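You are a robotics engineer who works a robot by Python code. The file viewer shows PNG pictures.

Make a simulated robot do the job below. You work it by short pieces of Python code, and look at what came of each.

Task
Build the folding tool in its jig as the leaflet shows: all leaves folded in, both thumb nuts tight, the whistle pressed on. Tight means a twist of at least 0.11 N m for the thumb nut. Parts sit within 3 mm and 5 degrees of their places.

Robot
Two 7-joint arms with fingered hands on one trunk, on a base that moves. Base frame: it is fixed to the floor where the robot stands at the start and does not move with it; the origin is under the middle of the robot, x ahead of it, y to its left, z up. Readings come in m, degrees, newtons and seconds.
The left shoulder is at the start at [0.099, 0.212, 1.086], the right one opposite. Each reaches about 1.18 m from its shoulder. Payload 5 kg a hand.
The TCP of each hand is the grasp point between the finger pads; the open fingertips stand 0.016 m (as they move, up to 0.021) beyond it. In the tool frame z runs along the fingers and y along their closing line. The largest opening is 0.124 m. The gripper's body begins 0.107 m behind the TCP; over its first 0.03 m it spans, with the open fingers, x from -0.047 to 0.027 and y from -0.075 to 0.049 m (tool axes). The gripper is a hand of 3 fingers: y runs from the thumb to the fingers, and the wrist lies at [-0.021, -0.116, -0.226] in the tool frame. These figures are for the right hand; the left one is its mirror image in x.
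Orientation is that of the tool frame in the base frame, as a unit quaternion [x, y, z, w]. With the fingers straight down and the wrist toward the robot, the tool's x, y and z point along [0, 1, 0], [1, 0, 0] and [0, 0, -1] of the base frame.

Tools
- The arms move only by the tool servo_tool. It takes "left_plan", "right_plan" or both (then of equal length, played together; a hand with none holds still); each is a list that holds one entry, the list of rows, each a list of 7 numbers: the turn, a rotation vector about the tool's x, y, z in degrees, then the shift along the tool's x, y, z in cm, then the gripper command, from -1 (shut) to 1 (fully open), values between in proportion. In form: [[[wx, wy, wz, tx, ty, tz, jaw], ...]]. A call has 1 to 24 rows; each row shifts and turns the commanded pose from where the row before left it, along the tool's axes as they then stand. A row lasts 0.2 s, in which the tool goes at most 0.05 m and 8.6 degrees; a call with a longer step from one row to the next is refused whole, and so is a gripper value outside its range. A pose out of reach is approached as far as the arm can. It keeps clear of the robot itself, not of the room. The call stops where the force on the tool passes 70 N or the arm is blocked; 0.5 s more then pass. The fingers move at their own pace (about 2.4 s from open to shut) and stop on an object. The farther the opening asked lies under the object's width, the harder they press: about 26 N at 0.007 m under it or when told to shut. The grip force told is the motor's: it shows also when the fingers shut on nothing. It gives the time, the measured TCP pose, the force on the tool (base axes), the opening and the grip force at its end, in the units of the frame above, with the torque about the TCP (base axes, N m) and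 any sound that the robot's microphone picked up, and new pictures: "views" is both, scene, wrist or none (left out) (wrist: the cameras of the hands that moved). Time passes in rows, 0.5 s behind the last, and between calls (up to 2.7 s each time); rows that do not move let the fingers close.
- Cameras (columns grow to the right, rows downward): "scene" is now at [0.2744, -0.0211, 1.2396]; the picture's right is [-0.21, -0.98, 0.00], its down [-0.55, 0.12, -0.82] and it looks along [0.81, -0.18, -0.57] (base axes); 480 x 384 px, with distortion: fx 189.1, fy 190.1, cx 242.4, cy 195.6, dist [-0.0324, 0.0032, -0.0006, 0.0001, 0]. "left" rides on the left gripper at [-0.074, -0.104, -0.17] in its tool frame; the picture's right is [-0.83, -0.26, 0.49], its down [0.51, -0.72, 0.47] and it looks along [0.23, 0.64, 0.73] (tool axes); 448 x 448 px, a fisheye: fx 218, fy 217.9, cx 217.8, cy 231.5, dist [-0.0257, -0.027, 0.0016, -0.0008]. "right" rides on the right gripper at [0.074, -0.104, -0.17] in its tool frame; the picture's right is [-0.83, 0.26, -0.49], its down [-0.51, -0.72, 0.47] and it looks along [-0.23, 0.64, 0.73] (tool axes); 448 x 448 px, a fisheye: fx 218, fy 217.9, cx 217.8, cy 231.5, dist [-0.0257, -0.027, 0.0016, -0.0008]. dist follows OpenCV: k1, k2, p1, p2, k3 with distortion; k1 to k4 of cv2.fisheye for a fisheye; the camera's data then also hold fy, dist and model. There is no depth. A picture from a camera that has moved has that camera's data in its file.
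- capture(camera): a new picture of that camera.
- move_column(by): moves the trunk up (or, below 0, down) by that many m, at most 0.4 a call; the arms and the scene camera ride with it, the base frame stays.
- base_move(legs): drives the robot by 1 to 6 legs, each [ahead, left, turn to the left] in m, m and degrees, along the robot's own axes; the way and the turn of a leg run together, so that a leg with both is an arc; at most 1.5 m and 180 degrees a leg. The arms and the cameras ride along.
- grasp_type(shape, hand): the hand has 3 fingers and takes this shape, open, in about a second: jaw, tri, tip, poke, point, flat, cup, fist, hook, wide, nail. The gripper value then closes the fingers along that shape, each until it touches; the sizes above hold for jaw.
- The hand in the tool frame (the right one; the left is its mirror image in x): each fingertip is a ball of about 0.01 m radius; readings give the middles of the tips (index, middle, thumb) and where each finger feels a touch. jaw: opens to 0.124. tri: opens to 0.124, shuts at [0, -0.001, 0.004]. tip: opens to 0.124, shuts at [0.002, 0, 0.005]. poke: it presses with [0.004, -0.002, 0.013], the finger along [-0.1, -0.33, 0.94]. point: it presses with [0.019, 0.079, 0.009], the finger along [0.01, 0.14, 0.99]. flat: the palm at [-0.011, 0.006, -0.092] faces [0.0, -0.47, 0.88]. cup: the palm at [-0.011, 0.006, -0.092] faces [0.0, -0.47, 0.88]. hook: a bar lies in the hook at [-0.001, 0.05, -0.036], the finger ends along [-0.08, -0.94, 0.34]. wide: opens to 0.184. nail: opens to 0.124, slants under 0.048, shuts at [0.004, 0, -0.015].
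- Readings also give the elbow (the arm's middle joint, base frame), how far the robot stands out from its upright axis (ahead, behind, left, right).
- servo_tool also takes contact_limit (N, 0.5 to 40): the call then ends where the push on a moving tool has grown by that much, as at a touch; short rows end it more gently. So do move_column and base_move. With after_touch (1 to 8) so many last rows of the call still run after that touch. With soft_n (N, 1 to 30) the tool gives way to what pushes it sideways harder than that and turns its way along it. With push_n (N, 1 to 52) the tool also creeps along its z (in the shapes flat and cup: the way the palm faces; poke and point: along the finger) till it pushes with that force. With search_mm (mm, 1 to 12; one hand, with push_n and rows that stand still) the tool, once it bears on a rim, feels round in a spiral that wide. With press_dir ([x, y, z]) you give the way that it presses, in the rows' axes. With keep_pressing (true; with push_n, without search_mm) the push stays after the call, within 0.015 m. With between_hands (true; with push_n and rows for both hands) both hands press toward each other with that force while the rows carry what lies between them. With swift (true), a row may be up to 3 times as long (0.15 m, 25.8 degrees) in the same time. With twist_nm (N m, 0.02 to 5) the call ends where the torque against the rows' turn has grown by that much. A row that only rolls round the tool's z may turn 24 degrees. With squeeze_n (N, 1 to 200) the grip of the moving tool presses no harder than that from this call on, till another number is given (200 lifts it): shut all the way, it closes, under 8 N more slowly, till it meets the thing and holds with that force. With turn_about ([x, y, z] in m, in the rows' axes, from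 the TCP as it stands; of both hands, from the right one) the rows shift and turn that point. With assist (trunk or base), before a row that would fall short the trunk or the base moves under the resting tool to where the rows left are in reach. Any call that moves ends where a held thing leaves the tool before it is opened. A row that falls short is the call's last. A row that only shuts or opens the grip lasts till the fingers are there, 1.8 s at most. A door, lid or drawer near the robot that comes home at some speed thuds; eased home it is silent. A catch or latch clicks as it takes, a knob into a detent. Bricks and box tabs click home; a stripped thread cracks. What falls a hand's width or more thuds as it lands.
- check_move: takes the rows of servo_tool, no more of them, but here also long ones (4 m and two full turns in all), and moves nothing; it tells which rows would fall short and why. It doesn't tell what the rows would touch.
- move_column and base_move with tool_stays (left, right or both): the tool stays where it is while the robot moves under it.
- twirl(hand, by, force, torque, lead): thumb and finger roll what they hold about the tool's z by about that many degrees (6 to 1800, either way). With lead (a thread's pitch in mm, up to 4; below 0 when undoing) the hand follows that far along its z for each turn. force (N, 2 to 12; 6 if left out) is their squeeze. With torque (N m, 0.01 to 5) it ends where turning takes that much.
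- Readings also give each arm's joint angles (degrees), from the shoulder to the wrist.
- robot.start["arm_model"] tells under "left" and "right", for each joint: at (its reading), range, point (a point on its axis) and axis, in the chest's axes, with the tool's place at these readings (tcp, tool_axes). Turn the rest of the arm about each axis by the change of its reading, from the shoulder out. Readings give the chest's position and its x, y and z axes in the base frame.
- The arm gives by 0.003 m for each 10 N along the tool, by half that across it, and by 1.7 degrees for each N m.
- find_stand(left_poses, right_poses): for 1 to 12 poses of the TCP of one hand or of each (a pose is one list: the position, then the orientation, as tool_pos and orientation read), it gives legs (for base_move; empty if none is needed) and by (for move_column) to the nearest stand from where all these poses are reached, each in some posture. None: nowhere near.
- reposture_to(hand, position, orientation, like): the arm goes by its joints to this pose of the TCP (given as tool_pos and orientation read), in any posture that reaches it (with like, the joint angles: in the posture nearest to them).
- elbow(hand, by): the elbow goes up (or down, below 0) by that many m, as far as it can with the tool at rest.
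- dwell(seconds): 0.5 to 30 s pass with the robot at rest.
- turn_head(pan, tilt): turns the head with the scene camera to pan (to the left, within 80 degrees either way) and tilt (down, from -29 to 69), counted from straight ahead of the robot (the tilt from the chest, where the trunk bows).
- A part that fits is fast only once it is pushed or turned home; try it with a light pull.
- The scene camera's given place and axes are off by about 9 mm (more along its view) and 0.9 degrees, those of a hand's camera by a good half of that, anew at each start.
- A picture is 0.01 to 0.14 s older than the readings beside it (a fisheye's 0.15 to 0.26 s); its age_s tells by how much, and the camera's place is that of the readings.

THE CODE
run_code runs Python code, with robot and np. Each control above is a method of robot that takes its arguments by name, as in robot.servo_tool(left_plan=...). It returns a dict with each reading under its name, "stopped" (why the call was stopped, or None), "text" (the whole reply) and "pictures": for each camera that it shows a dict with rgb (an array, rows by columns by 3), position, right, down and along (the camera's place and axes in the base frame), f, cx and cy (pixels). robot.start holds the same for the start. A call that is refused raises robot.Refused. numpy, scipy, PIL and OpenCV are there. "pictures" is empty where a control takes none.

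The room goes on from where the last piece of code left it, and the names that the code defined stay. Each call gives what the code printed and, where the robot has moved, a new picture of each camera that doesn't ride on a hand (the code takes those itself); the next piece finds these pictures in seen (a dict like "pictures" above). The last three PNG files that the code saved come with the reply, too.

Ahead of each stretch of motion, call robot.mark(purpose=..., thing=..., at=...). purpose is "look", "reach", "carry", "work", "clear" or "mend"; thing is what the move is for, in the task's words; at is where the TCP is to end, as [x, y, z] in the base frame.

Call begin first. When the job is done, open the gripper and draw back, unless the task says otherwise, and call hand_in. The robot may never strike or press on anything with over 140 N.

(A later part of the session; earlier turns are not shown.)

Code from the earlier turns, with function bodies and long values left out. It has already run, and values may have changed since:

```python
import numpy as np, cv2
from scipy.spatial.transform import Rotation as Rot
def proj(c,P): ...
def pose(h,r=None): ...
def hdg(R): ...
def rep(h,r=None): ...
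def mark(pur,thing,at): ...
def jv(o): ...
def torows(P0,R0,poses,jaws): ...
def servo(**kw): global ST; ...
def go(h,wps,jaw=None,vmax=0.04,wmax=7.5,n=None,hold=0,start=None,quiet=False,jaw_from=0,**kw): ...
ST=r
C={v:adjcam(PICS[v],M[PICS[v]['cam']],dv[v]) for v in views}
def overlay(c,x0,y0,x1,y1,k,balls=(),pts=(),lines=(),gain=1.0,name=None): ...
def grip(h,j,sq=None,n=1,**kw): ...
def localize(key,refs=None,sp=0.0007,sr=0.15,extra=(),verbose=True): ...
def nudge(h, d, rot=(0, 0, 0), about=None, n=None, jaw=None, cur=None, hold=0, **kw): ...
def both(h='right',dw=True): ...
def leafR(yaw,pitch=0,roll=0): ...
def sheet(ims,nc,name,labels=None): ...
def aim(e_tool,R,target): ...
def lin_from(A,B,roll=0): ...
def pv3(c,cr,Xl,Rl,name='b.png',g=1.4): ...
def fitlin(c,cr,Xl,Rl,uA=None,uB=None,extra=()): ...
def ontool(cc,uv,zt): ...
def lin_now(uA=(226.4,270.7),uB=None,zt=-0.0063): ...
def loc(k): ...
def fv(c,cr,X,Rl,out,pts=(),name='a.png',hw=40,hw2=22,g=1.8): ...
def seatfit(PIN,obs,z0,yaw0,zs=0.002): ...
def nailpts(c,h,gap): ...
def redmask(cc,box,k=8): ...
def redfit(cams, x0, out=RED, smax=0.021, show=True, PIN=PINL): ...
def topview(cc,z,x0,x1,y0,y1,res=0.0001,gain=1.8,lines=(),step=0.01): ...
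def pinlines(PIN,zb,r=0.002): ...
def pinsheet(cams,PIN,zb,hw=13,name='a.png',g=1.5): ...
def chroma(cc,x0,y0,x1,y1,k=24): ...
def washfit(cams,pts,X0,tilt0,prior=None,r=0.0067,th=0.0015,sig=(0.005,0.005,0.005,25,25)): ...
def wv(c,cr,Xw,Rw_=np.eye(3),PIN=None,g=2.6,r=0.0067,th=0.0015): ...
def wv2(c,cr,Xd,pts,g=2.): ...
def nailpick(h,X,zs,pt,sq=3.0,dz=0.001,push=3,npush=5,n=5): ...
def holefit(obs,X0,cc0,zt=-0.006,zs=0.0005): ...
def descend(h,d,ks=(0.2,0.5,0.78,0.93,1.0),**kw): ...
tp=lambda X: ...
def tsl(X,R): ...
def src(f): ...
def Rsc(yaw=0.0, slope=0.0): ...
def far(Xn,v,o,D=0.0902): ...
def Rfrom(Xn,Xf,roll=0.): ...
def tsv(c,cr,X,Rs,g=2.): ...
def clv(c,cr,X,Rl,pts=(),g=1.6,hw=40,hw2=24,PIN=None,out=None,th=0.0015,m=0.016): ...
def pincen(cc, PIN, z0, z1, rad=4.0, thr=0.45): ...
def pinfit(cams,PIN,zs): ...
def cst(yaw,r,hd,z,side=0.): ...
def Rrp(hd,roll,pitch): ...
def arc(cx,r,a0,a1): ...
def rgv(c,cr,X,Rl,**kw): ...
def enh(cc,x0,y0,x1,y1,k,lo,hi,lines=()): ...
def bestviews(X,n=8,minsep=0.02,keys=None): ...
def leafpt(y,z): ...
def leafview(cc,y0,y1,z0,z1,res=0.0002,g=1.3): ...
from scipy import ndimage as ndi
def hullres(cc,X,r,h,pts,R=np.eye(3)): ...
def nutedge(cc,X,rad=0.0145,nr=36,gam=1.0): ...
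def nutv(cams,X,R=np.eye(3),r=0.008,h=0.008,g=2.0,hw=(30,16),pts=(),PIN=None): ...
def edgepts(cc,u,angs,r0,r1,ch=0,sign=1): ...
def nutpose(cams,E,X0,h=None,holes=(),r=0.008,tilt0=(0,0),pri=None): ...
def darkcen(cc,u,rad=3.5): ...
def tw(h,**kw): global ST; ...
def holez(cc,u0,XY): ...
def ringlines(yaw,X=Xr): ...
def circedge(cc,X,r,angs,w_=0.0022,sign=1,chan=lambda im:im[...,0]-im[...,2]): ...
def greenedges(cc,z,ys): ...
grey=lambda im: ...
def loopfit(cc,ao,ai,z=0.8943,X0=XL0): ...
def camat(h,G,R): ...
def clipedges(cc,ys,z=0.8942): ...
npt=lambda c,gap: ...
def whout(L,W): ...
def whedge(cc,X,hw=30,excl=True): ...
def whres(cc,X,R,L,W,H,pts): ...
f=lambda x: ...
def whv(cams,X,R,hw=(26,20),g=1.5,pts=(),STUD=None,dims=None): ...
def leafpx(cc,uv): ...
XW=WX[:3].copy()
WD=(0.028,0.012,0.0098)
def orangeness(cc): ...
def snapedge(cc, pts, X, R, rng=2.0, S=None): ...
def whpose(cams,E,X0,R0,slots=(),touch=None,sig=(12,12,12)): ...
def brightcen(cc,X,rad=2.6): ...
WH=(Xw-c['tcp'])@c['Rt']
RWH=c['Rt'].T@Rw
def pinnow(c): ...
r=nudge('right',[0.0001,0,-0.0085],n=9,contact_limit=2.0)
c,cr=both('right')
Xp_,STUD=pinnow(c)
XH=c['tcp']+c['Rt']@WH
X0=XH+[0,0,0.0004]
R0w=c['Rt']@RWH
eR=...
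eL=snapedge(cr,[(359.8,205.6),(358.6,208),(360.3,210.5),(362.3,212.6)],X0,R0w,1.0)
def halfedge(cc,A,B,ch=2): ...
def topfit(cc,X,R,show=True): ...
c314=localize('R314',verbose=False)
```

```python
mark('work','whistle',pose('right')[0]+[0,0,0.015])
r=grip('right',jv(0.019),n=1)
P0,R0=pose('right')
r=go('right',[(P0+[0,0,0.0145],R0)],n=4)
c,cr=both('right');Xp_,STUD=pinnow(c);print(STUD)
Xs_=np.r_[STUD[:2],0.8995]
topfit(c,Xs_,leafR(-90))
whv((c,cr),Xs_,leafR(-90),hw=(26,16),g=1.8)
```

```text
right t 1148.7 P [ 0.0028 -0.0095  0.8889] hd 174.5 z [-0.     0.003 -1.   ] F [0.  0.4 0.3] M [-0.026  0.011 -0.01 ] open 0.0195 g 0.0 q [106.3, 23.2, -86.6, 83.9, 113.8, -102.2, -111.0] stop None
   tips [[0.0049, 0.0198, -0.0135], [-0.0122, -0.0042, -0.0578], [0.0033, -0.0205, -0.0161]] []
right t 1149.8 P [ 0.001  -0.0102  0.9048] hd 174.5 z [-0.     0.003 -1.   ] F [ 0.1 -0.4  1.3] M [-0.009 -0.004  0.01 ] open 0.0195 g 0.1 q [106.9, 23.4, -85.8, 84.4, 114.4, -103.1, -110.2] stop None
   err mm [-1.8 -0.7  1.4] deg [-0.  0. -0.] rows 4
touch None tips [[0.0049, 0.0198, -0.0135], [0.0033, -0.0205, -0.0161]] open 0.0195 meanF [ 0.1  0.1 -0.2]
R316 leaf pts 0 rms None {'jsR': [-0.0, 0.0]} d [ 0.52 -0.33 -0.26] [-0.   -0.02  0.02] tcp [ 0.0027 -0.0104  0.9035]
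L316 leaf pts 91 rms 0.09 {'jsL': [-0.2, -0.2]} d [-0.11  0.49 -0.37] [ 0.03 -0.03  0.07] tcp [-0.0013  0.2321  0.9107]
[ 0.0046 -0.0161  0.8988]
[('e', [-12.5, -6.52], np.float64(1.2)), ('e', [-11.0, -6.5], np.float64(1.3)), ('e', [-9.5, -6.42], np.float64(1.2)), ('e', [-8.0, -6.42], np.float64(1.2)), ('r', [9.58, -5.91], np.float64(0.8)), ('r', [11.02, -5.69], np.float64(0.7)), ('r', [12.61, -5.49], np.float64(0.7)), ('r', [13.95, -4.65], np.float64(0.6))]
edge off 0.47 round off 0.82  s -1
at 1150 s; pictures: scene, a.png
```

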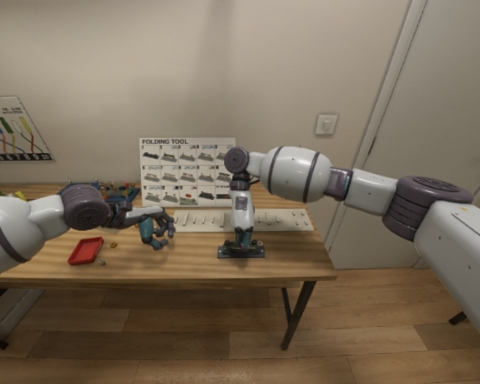

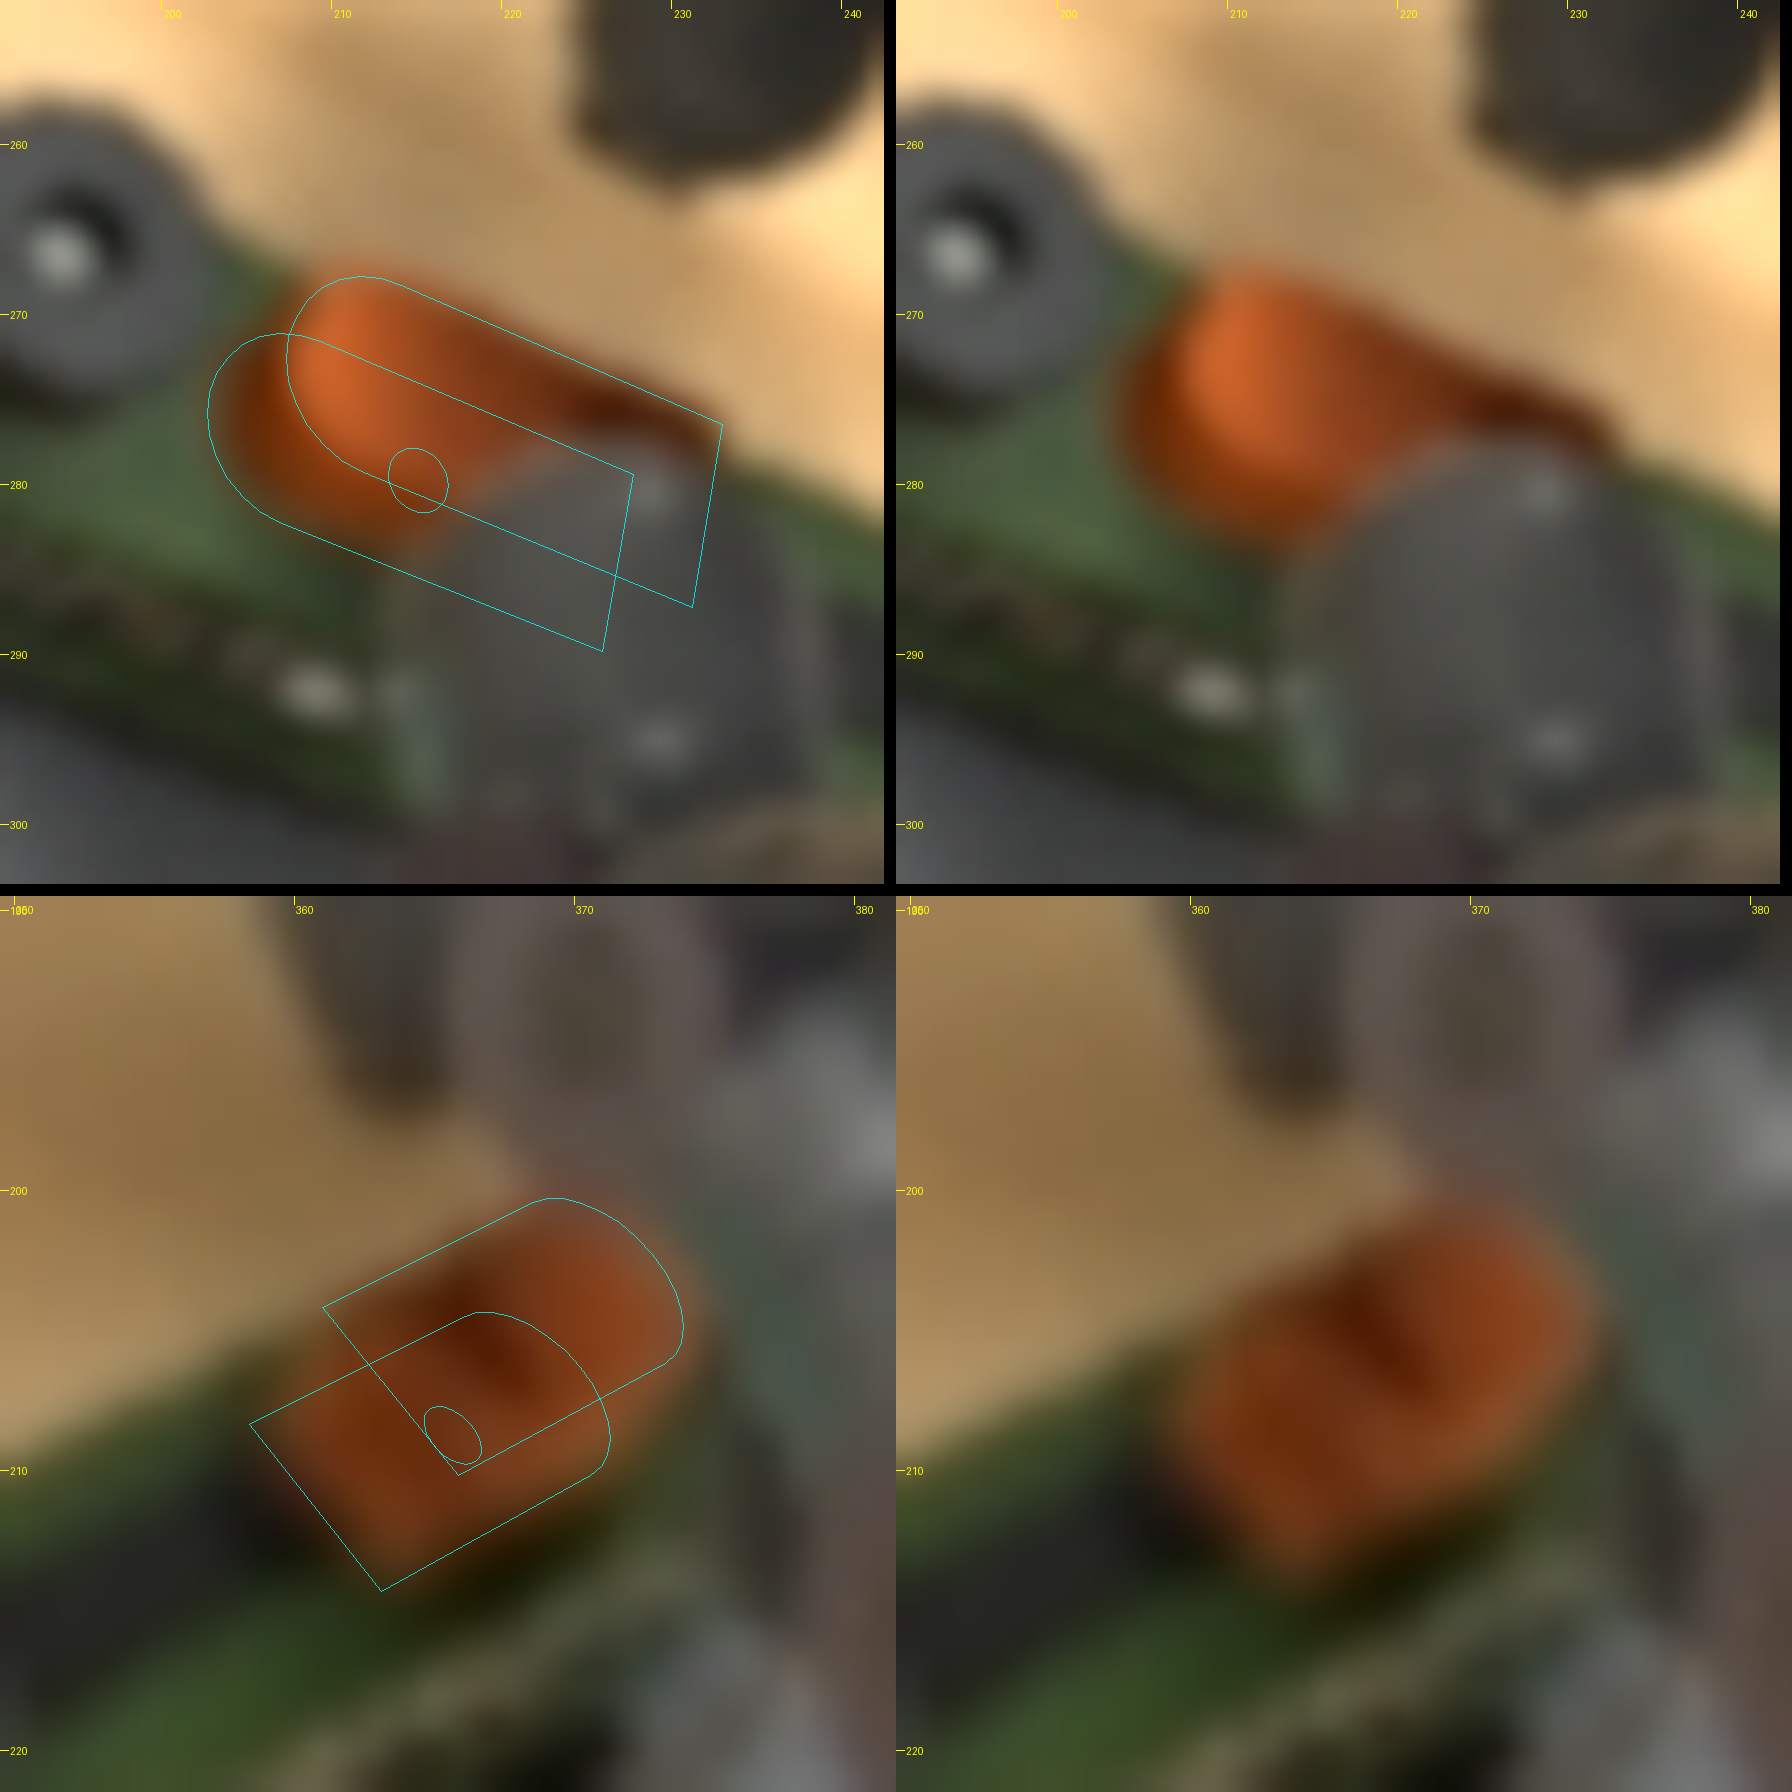

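```python
P0,R0=pose('right');NLR=np.array([0.0042,-0.0016,-0.0055])
Rg=R0@Rot.from_euler('y',3,degrees=True).as_matrix()
G=np.array([0.0044,-0.0162,0.9075])-Rg@NLR-(c['tcp']-P0)
mark('work','whistle',G-[0,0,0.004])
r=go('right',[(G,Rg)],n=3,jaw=-1,squeeze_n=10)
c,cr=both('right');Xp_,STUD=pinnow(c);print(STUD,c['tcp']+c['Rt']@NLR)
z0=pose('right')[0][2]
whv((c,cr),np.r_[STUD[:2],0.9],leafR(-90),hw=(26,16),g=1.8,pts=[c['tcp']+c['Rt']@(NLR+[0,s*0.0035,0]) for s in (1,-1)])
```

```text
right t 1151.4 P [ 0.0038 -0.0118  0.902 ] hd 174.3 z [-0.003 -0.043 -0.999] F [ 0.9  0.4 -0.1] M [0.021 0.03  0.02 ] open 0.0 g 1.0 q [107.3, 22.4, -86.7, 83.4, 113.9, -104.3, -109.1] stop None
   err mm [ 2.3  0.1 -0.9] deg [ 0.35 -0.17 -0.19] rows 3
touch None tips [[0.0071, 0.0052, -0.0135], [0.0032, -0.0103, -0.0166]] open 0.0 meanF [0.1 0.2 0. ]
R317 leaf pts 0 rms None {'jsR': [-0.0, 0.0]} d [ 0.54 -0.15 -0.24] [ 0.01 -0.02  0.02] tcp [ 0.0044 -0.0117  0.9014]
L317 leaf pts 91 rms 0.09 {'jsL': [-0.2, -0.2]} d [-0.12  0.51 -0.33] [ 0.03 -0.03  0.06] tcp [-0.0013  0.2322  0.9108]
[ 0.0042 -0.0159  0.8988] [ 0.0056 -0.0158  0.9071]
at 1152 s; pictures: scene, a.png
```

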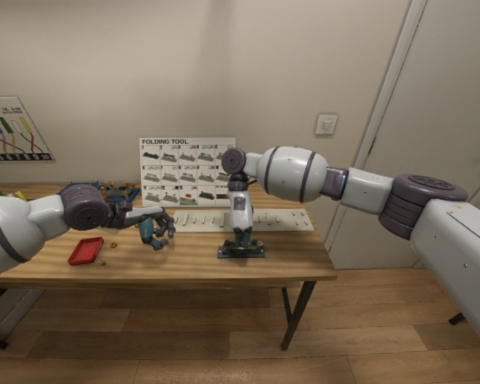

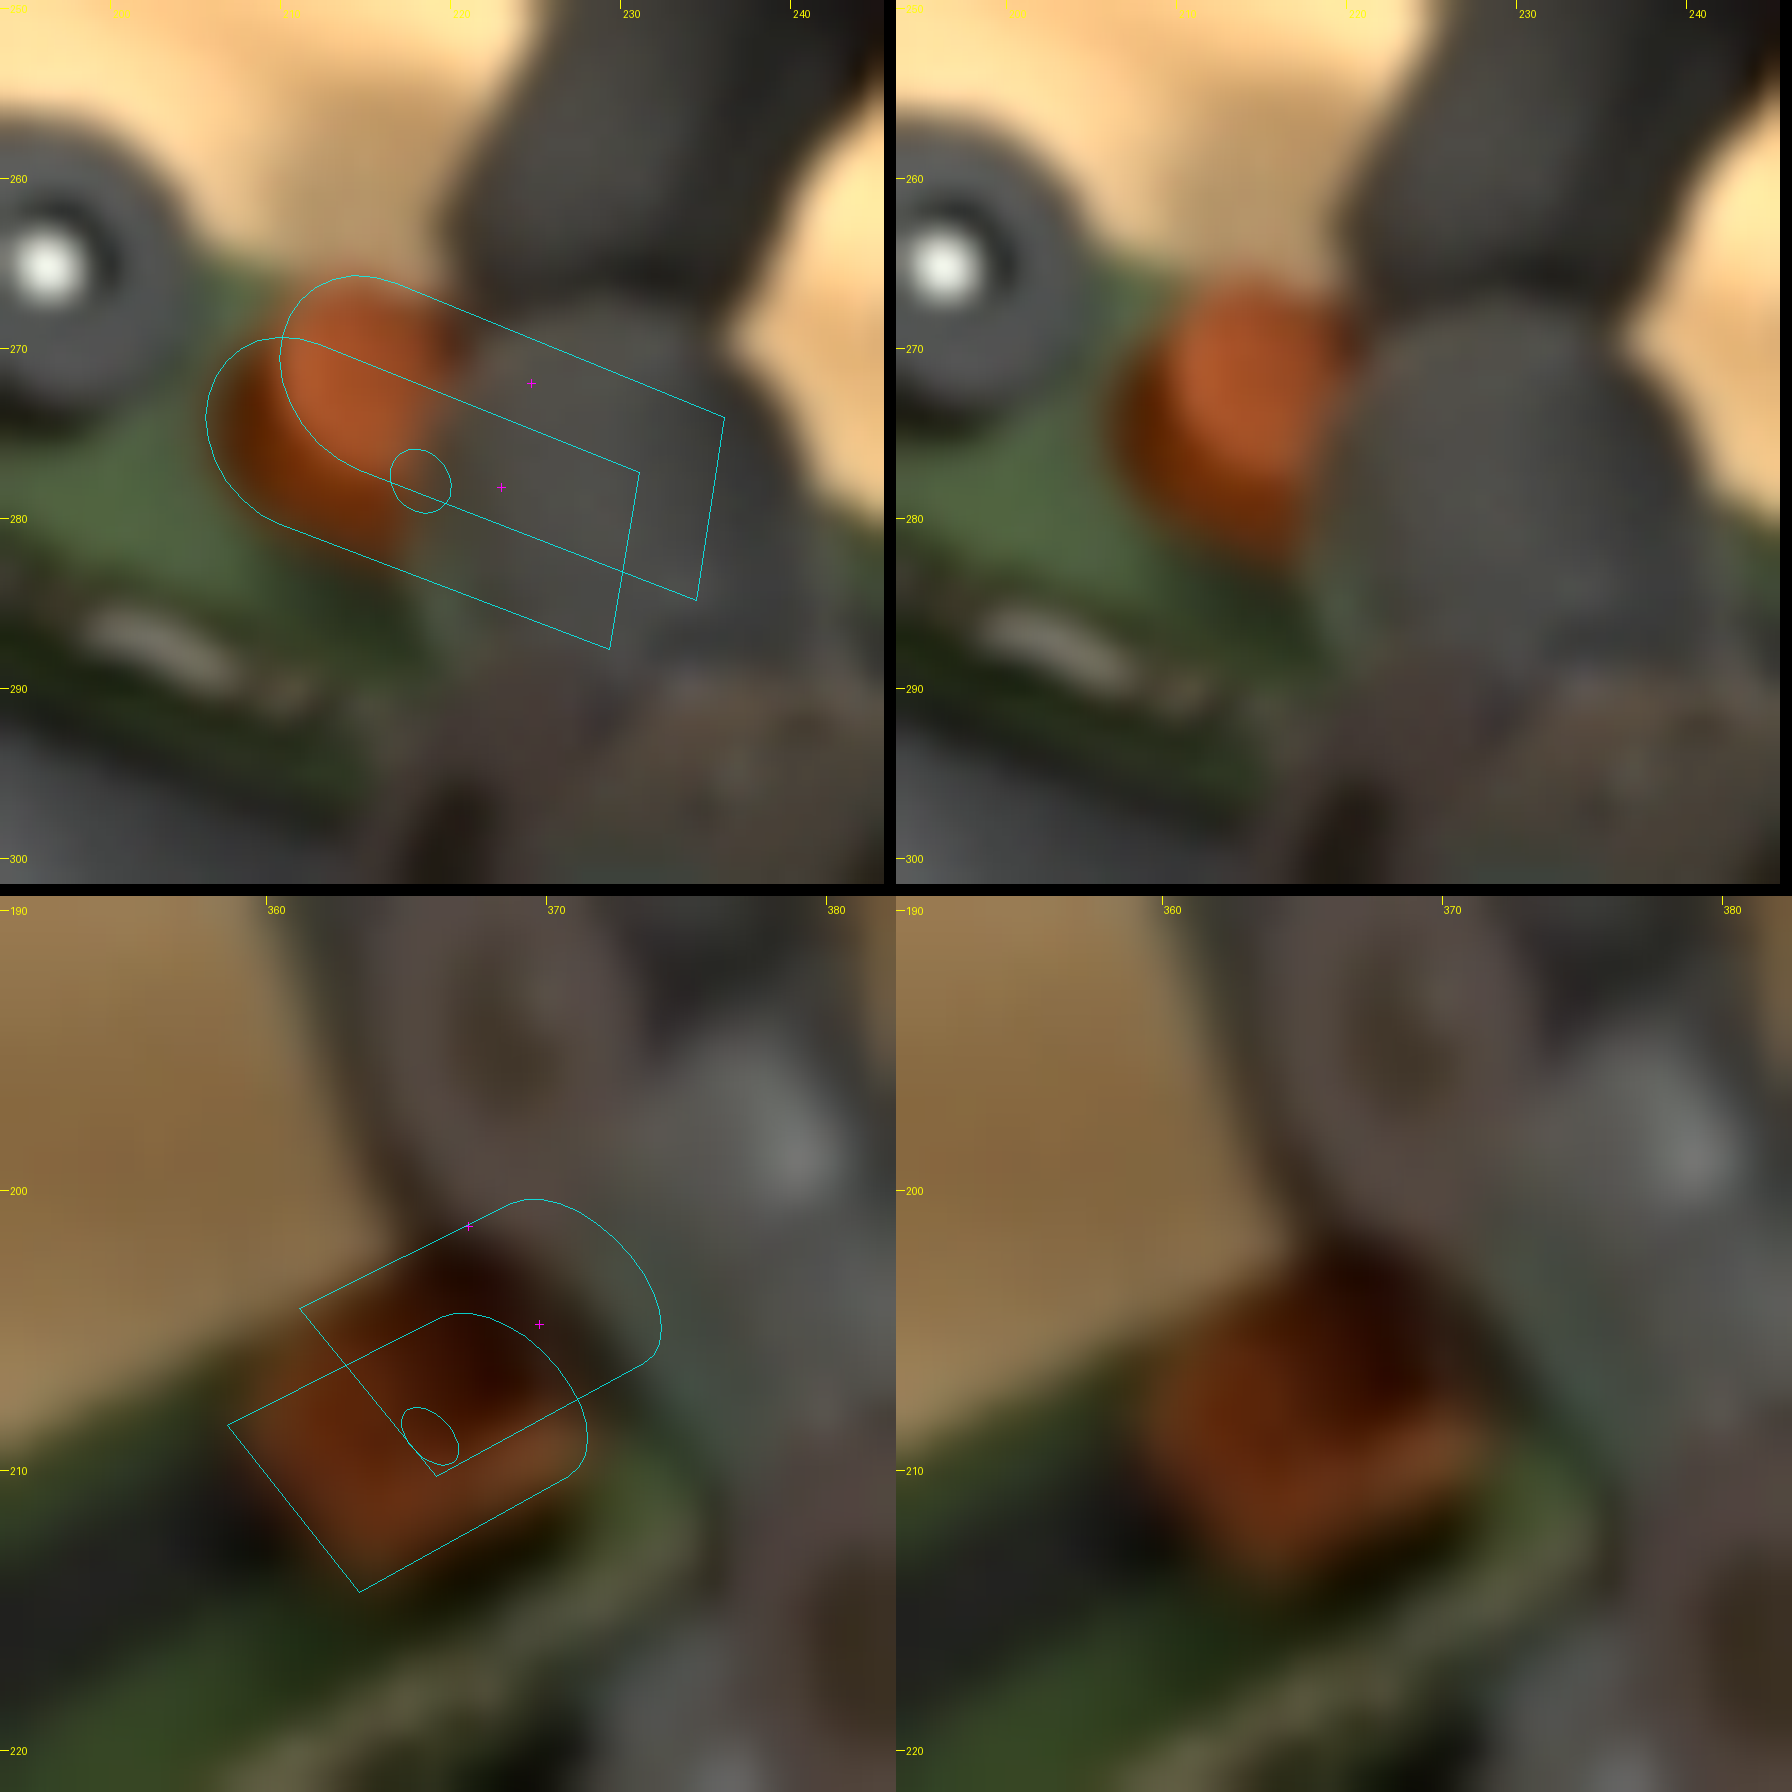

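```python
P0,R0=pose('right')
rows=torows(P0,R0,[(P0+[-0.0015,0,0],R0)],[-1])+[[0,0,0,0,0,0,-1]]*9
r=servo(right_plan=[rows],push_n=12);rep('right');print(r['text'][-900:])
c,cr=both('right',dw=False);Xp_,STUD=pinnow(c);print(STUD,c['tcp']+c['Rt']@NLR)
whv((c,cr),np.r_[STUD[:2],0.898],leafR(-90),hw=(26,16),g=1.8)
```

```text
right t 1154.2 P [ 0.0017 -0.0112  0.8967] hd 174.6 z [ 0.002 -0.044 -0.999] F [ 0.8  2.1 11.7] M [-0.059 -0.013 -0.03 ] open 0.0 g 9.7 q [106.8, 22.4, -86.6, 83.6, 113.3, -104.0, -109.0] stop None
, -47.6, 52.6]
left_elbow: [0.4959, 0.7794, 1.1627]
right_tool_pos: [0.6275, 0.0089, 0.8967]
right_orientation: [-0.523, 0.852, -0.014, -0.017]
right_contact_force: [1.5, 1.7, 11.7]
right_mean force: [0.77, 0.98, 10.4]
right_ft_torque: [-0.06, 0.01, -0.03]
right_opening: 0.0
right_gripper_force: 9.7
right_shape: nail
right_fingertips: [[0.0068, 0.0055, -0.0167], [-0.0118, -0.0031, -0.0706], [0.0032, -0.0103, -0.0166]]
right_joint angles: [106.8, 22.4, -86.6, 83.6, 113.3, -104.0, -109.0]
right_elbow: [0.3821, -0.2666, 1.1423]
right joints allow a turn about the tool's z of: [260.0, -70.0]
trunk travel left (down, up): [-0.424, 0.139]
robot x, y, heading: [0.0301, 0.2585, -21.5]
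stands out: [0.834, 0.263, 0.741, 0.442]
chest position: [0.0802, 0.2381, 1.2391]
chest axes: [[0.8217, -0.3249, -0.4683], [0.3677, 0.93, -0.0002], [0.4355, -0.172, 0.8836]]
head pan, tilt: [-0.1, 36.0]
heard: snap
touch None tips [[0.0068, 0.0055, -0.0167], [0.0032, -0.0103, -0.0166]] open 0.0 meanF [ 0.4  1.2 10.4]
R318 leaf pts 0 rms None {'jsR': [-0.0, 0.0]} d [ 0.15 -0.33 -0.1 ] [-0.01 -0.    0.01] tcp [ 0.0022 -0.0115  0.8959]
L318 leaf pts 91 rms 0.09 {'jsL': [-0.2, -0.2]} d [ 0.    0.26 -0.51] [-0.    0.03  0.  ] tcp [-0.0021  0.2323  0.9113]
[ 0.0043 -0.0159  0.8988] [ 0.0034 -0.0156  0.9016]
at 1154 s; pictures: scene, a.png
```

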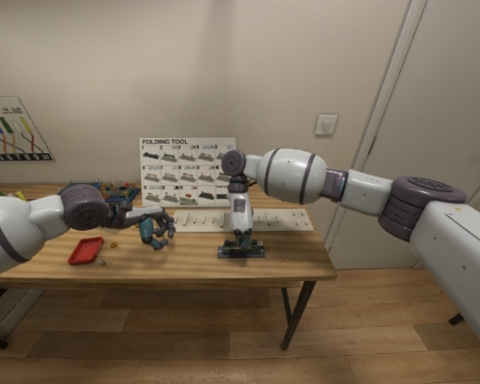

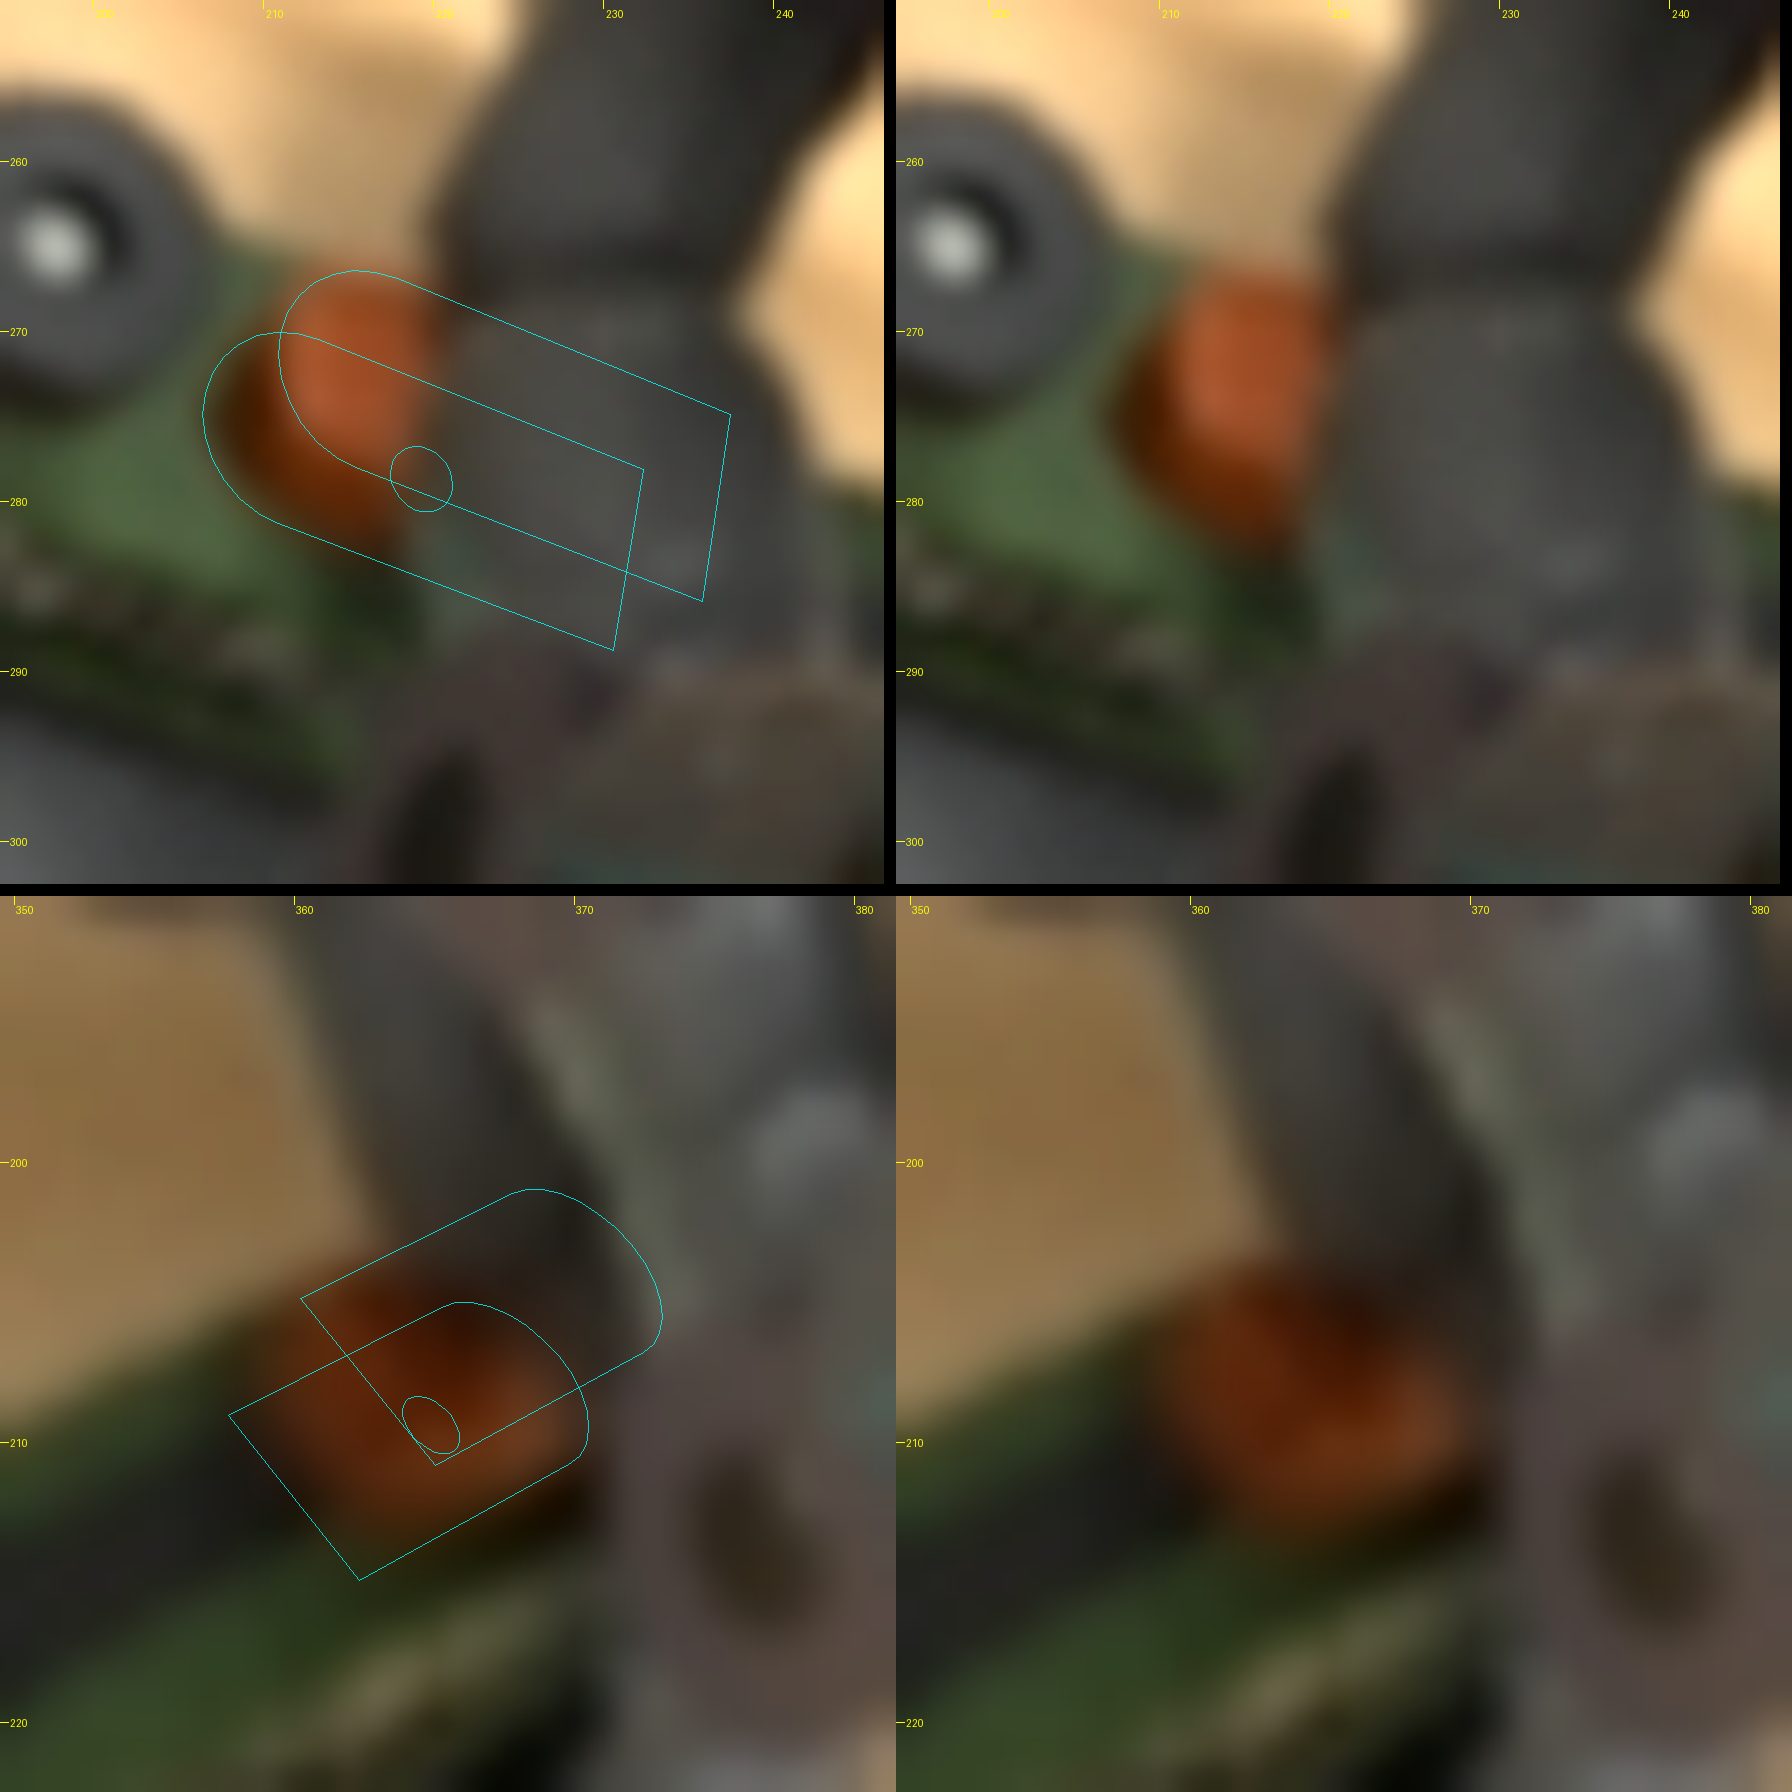

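```python
P0,R0=pose('right');G=P0+[0,0,0.035]
mark('clear','whistle',G)
r=go('right',[(G,R0)],n=5,jaw=jv(0.045),jaw_from=2)
print([l for l in r['text'].split('\n') if 'heard' in l])
c,cr=both('right');Xp_,STUD=pinnow(c);print(STUD)
topfit(c,np.r_[STUD[:2],0.898],leafR(-90))
whv((c,cr),np.r_[STUD[:2],0.898],leafR(-90),hw=(26,16),g=1.8)
sheet([topview(c,0.8943,-0.02,0.03,-0.08,0.07,0.00008,1.7,step=0.005),topview(cr,0.8943,-0.02,0.03,-0.08,0.07,0.00008,1.7,step=0.005)],1,'b.png')
```

```text
right t 1155.6 P [ 0.0018 -0.0122  0.9264] hd 174.6 z [ 0.    -0.043 -0.999] F [0.9 0.2 0.3] M [ 0.006  0.013 -0.02 ] open 0.0438 g 0.1 q [110.5, 22.7, -89.0, 84.1, 117.1, -103.4, -108.9] stop None
   err mm [ 0.1 -0.9 -5.3] deg [ 0.07  0.09 -0.  ] rows 5
[]
touch None tips [[0.0027, 0.0318, -0.0139], [0.003, -0.0333, -0.0174]] open 0.044 meanF [-0.1  0.3 -0.7]
R319 leaf pts 0 rms None {'jsR': [-0.1, 0.1]} d [ 1.23 -0.22 -0.4 ] [ 0.01 -0.05  0.04] tcp [ 0.0039 -0.012   0.9254]
L319 leaf pts 91 rms 0.08 {'jsL': [-0.2, -0.1]} d [ 0.34  0.49 -0.33] [ 0.06 -0.    0.02] tcp [-0.0014  0.2322  0.9109]
[ 0.0047 -0.0161  0.8988]
[('e', [-12.5, -5.95], np.float64(0.6)), ('e', [-11.0, -5.9], np.float64(0.7)), ('e', [-9.5, -5.94], np.float64(0.6)), ('e', [-8.0, -4.69], np.float64(0.7)), ('r', [9.65, -6.15], np.float64(0.4)), ('r', [11.33, -6.26], np.float64(0.5)), ('r', [13.42, -6.46], np.float64(0.6)), ('r', [14.85, -5.35], np.float64(0.7))]
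edge off -0.38 round off 1.64  s -1
at 1156 s; pictures: scene, a.png, b.png
```

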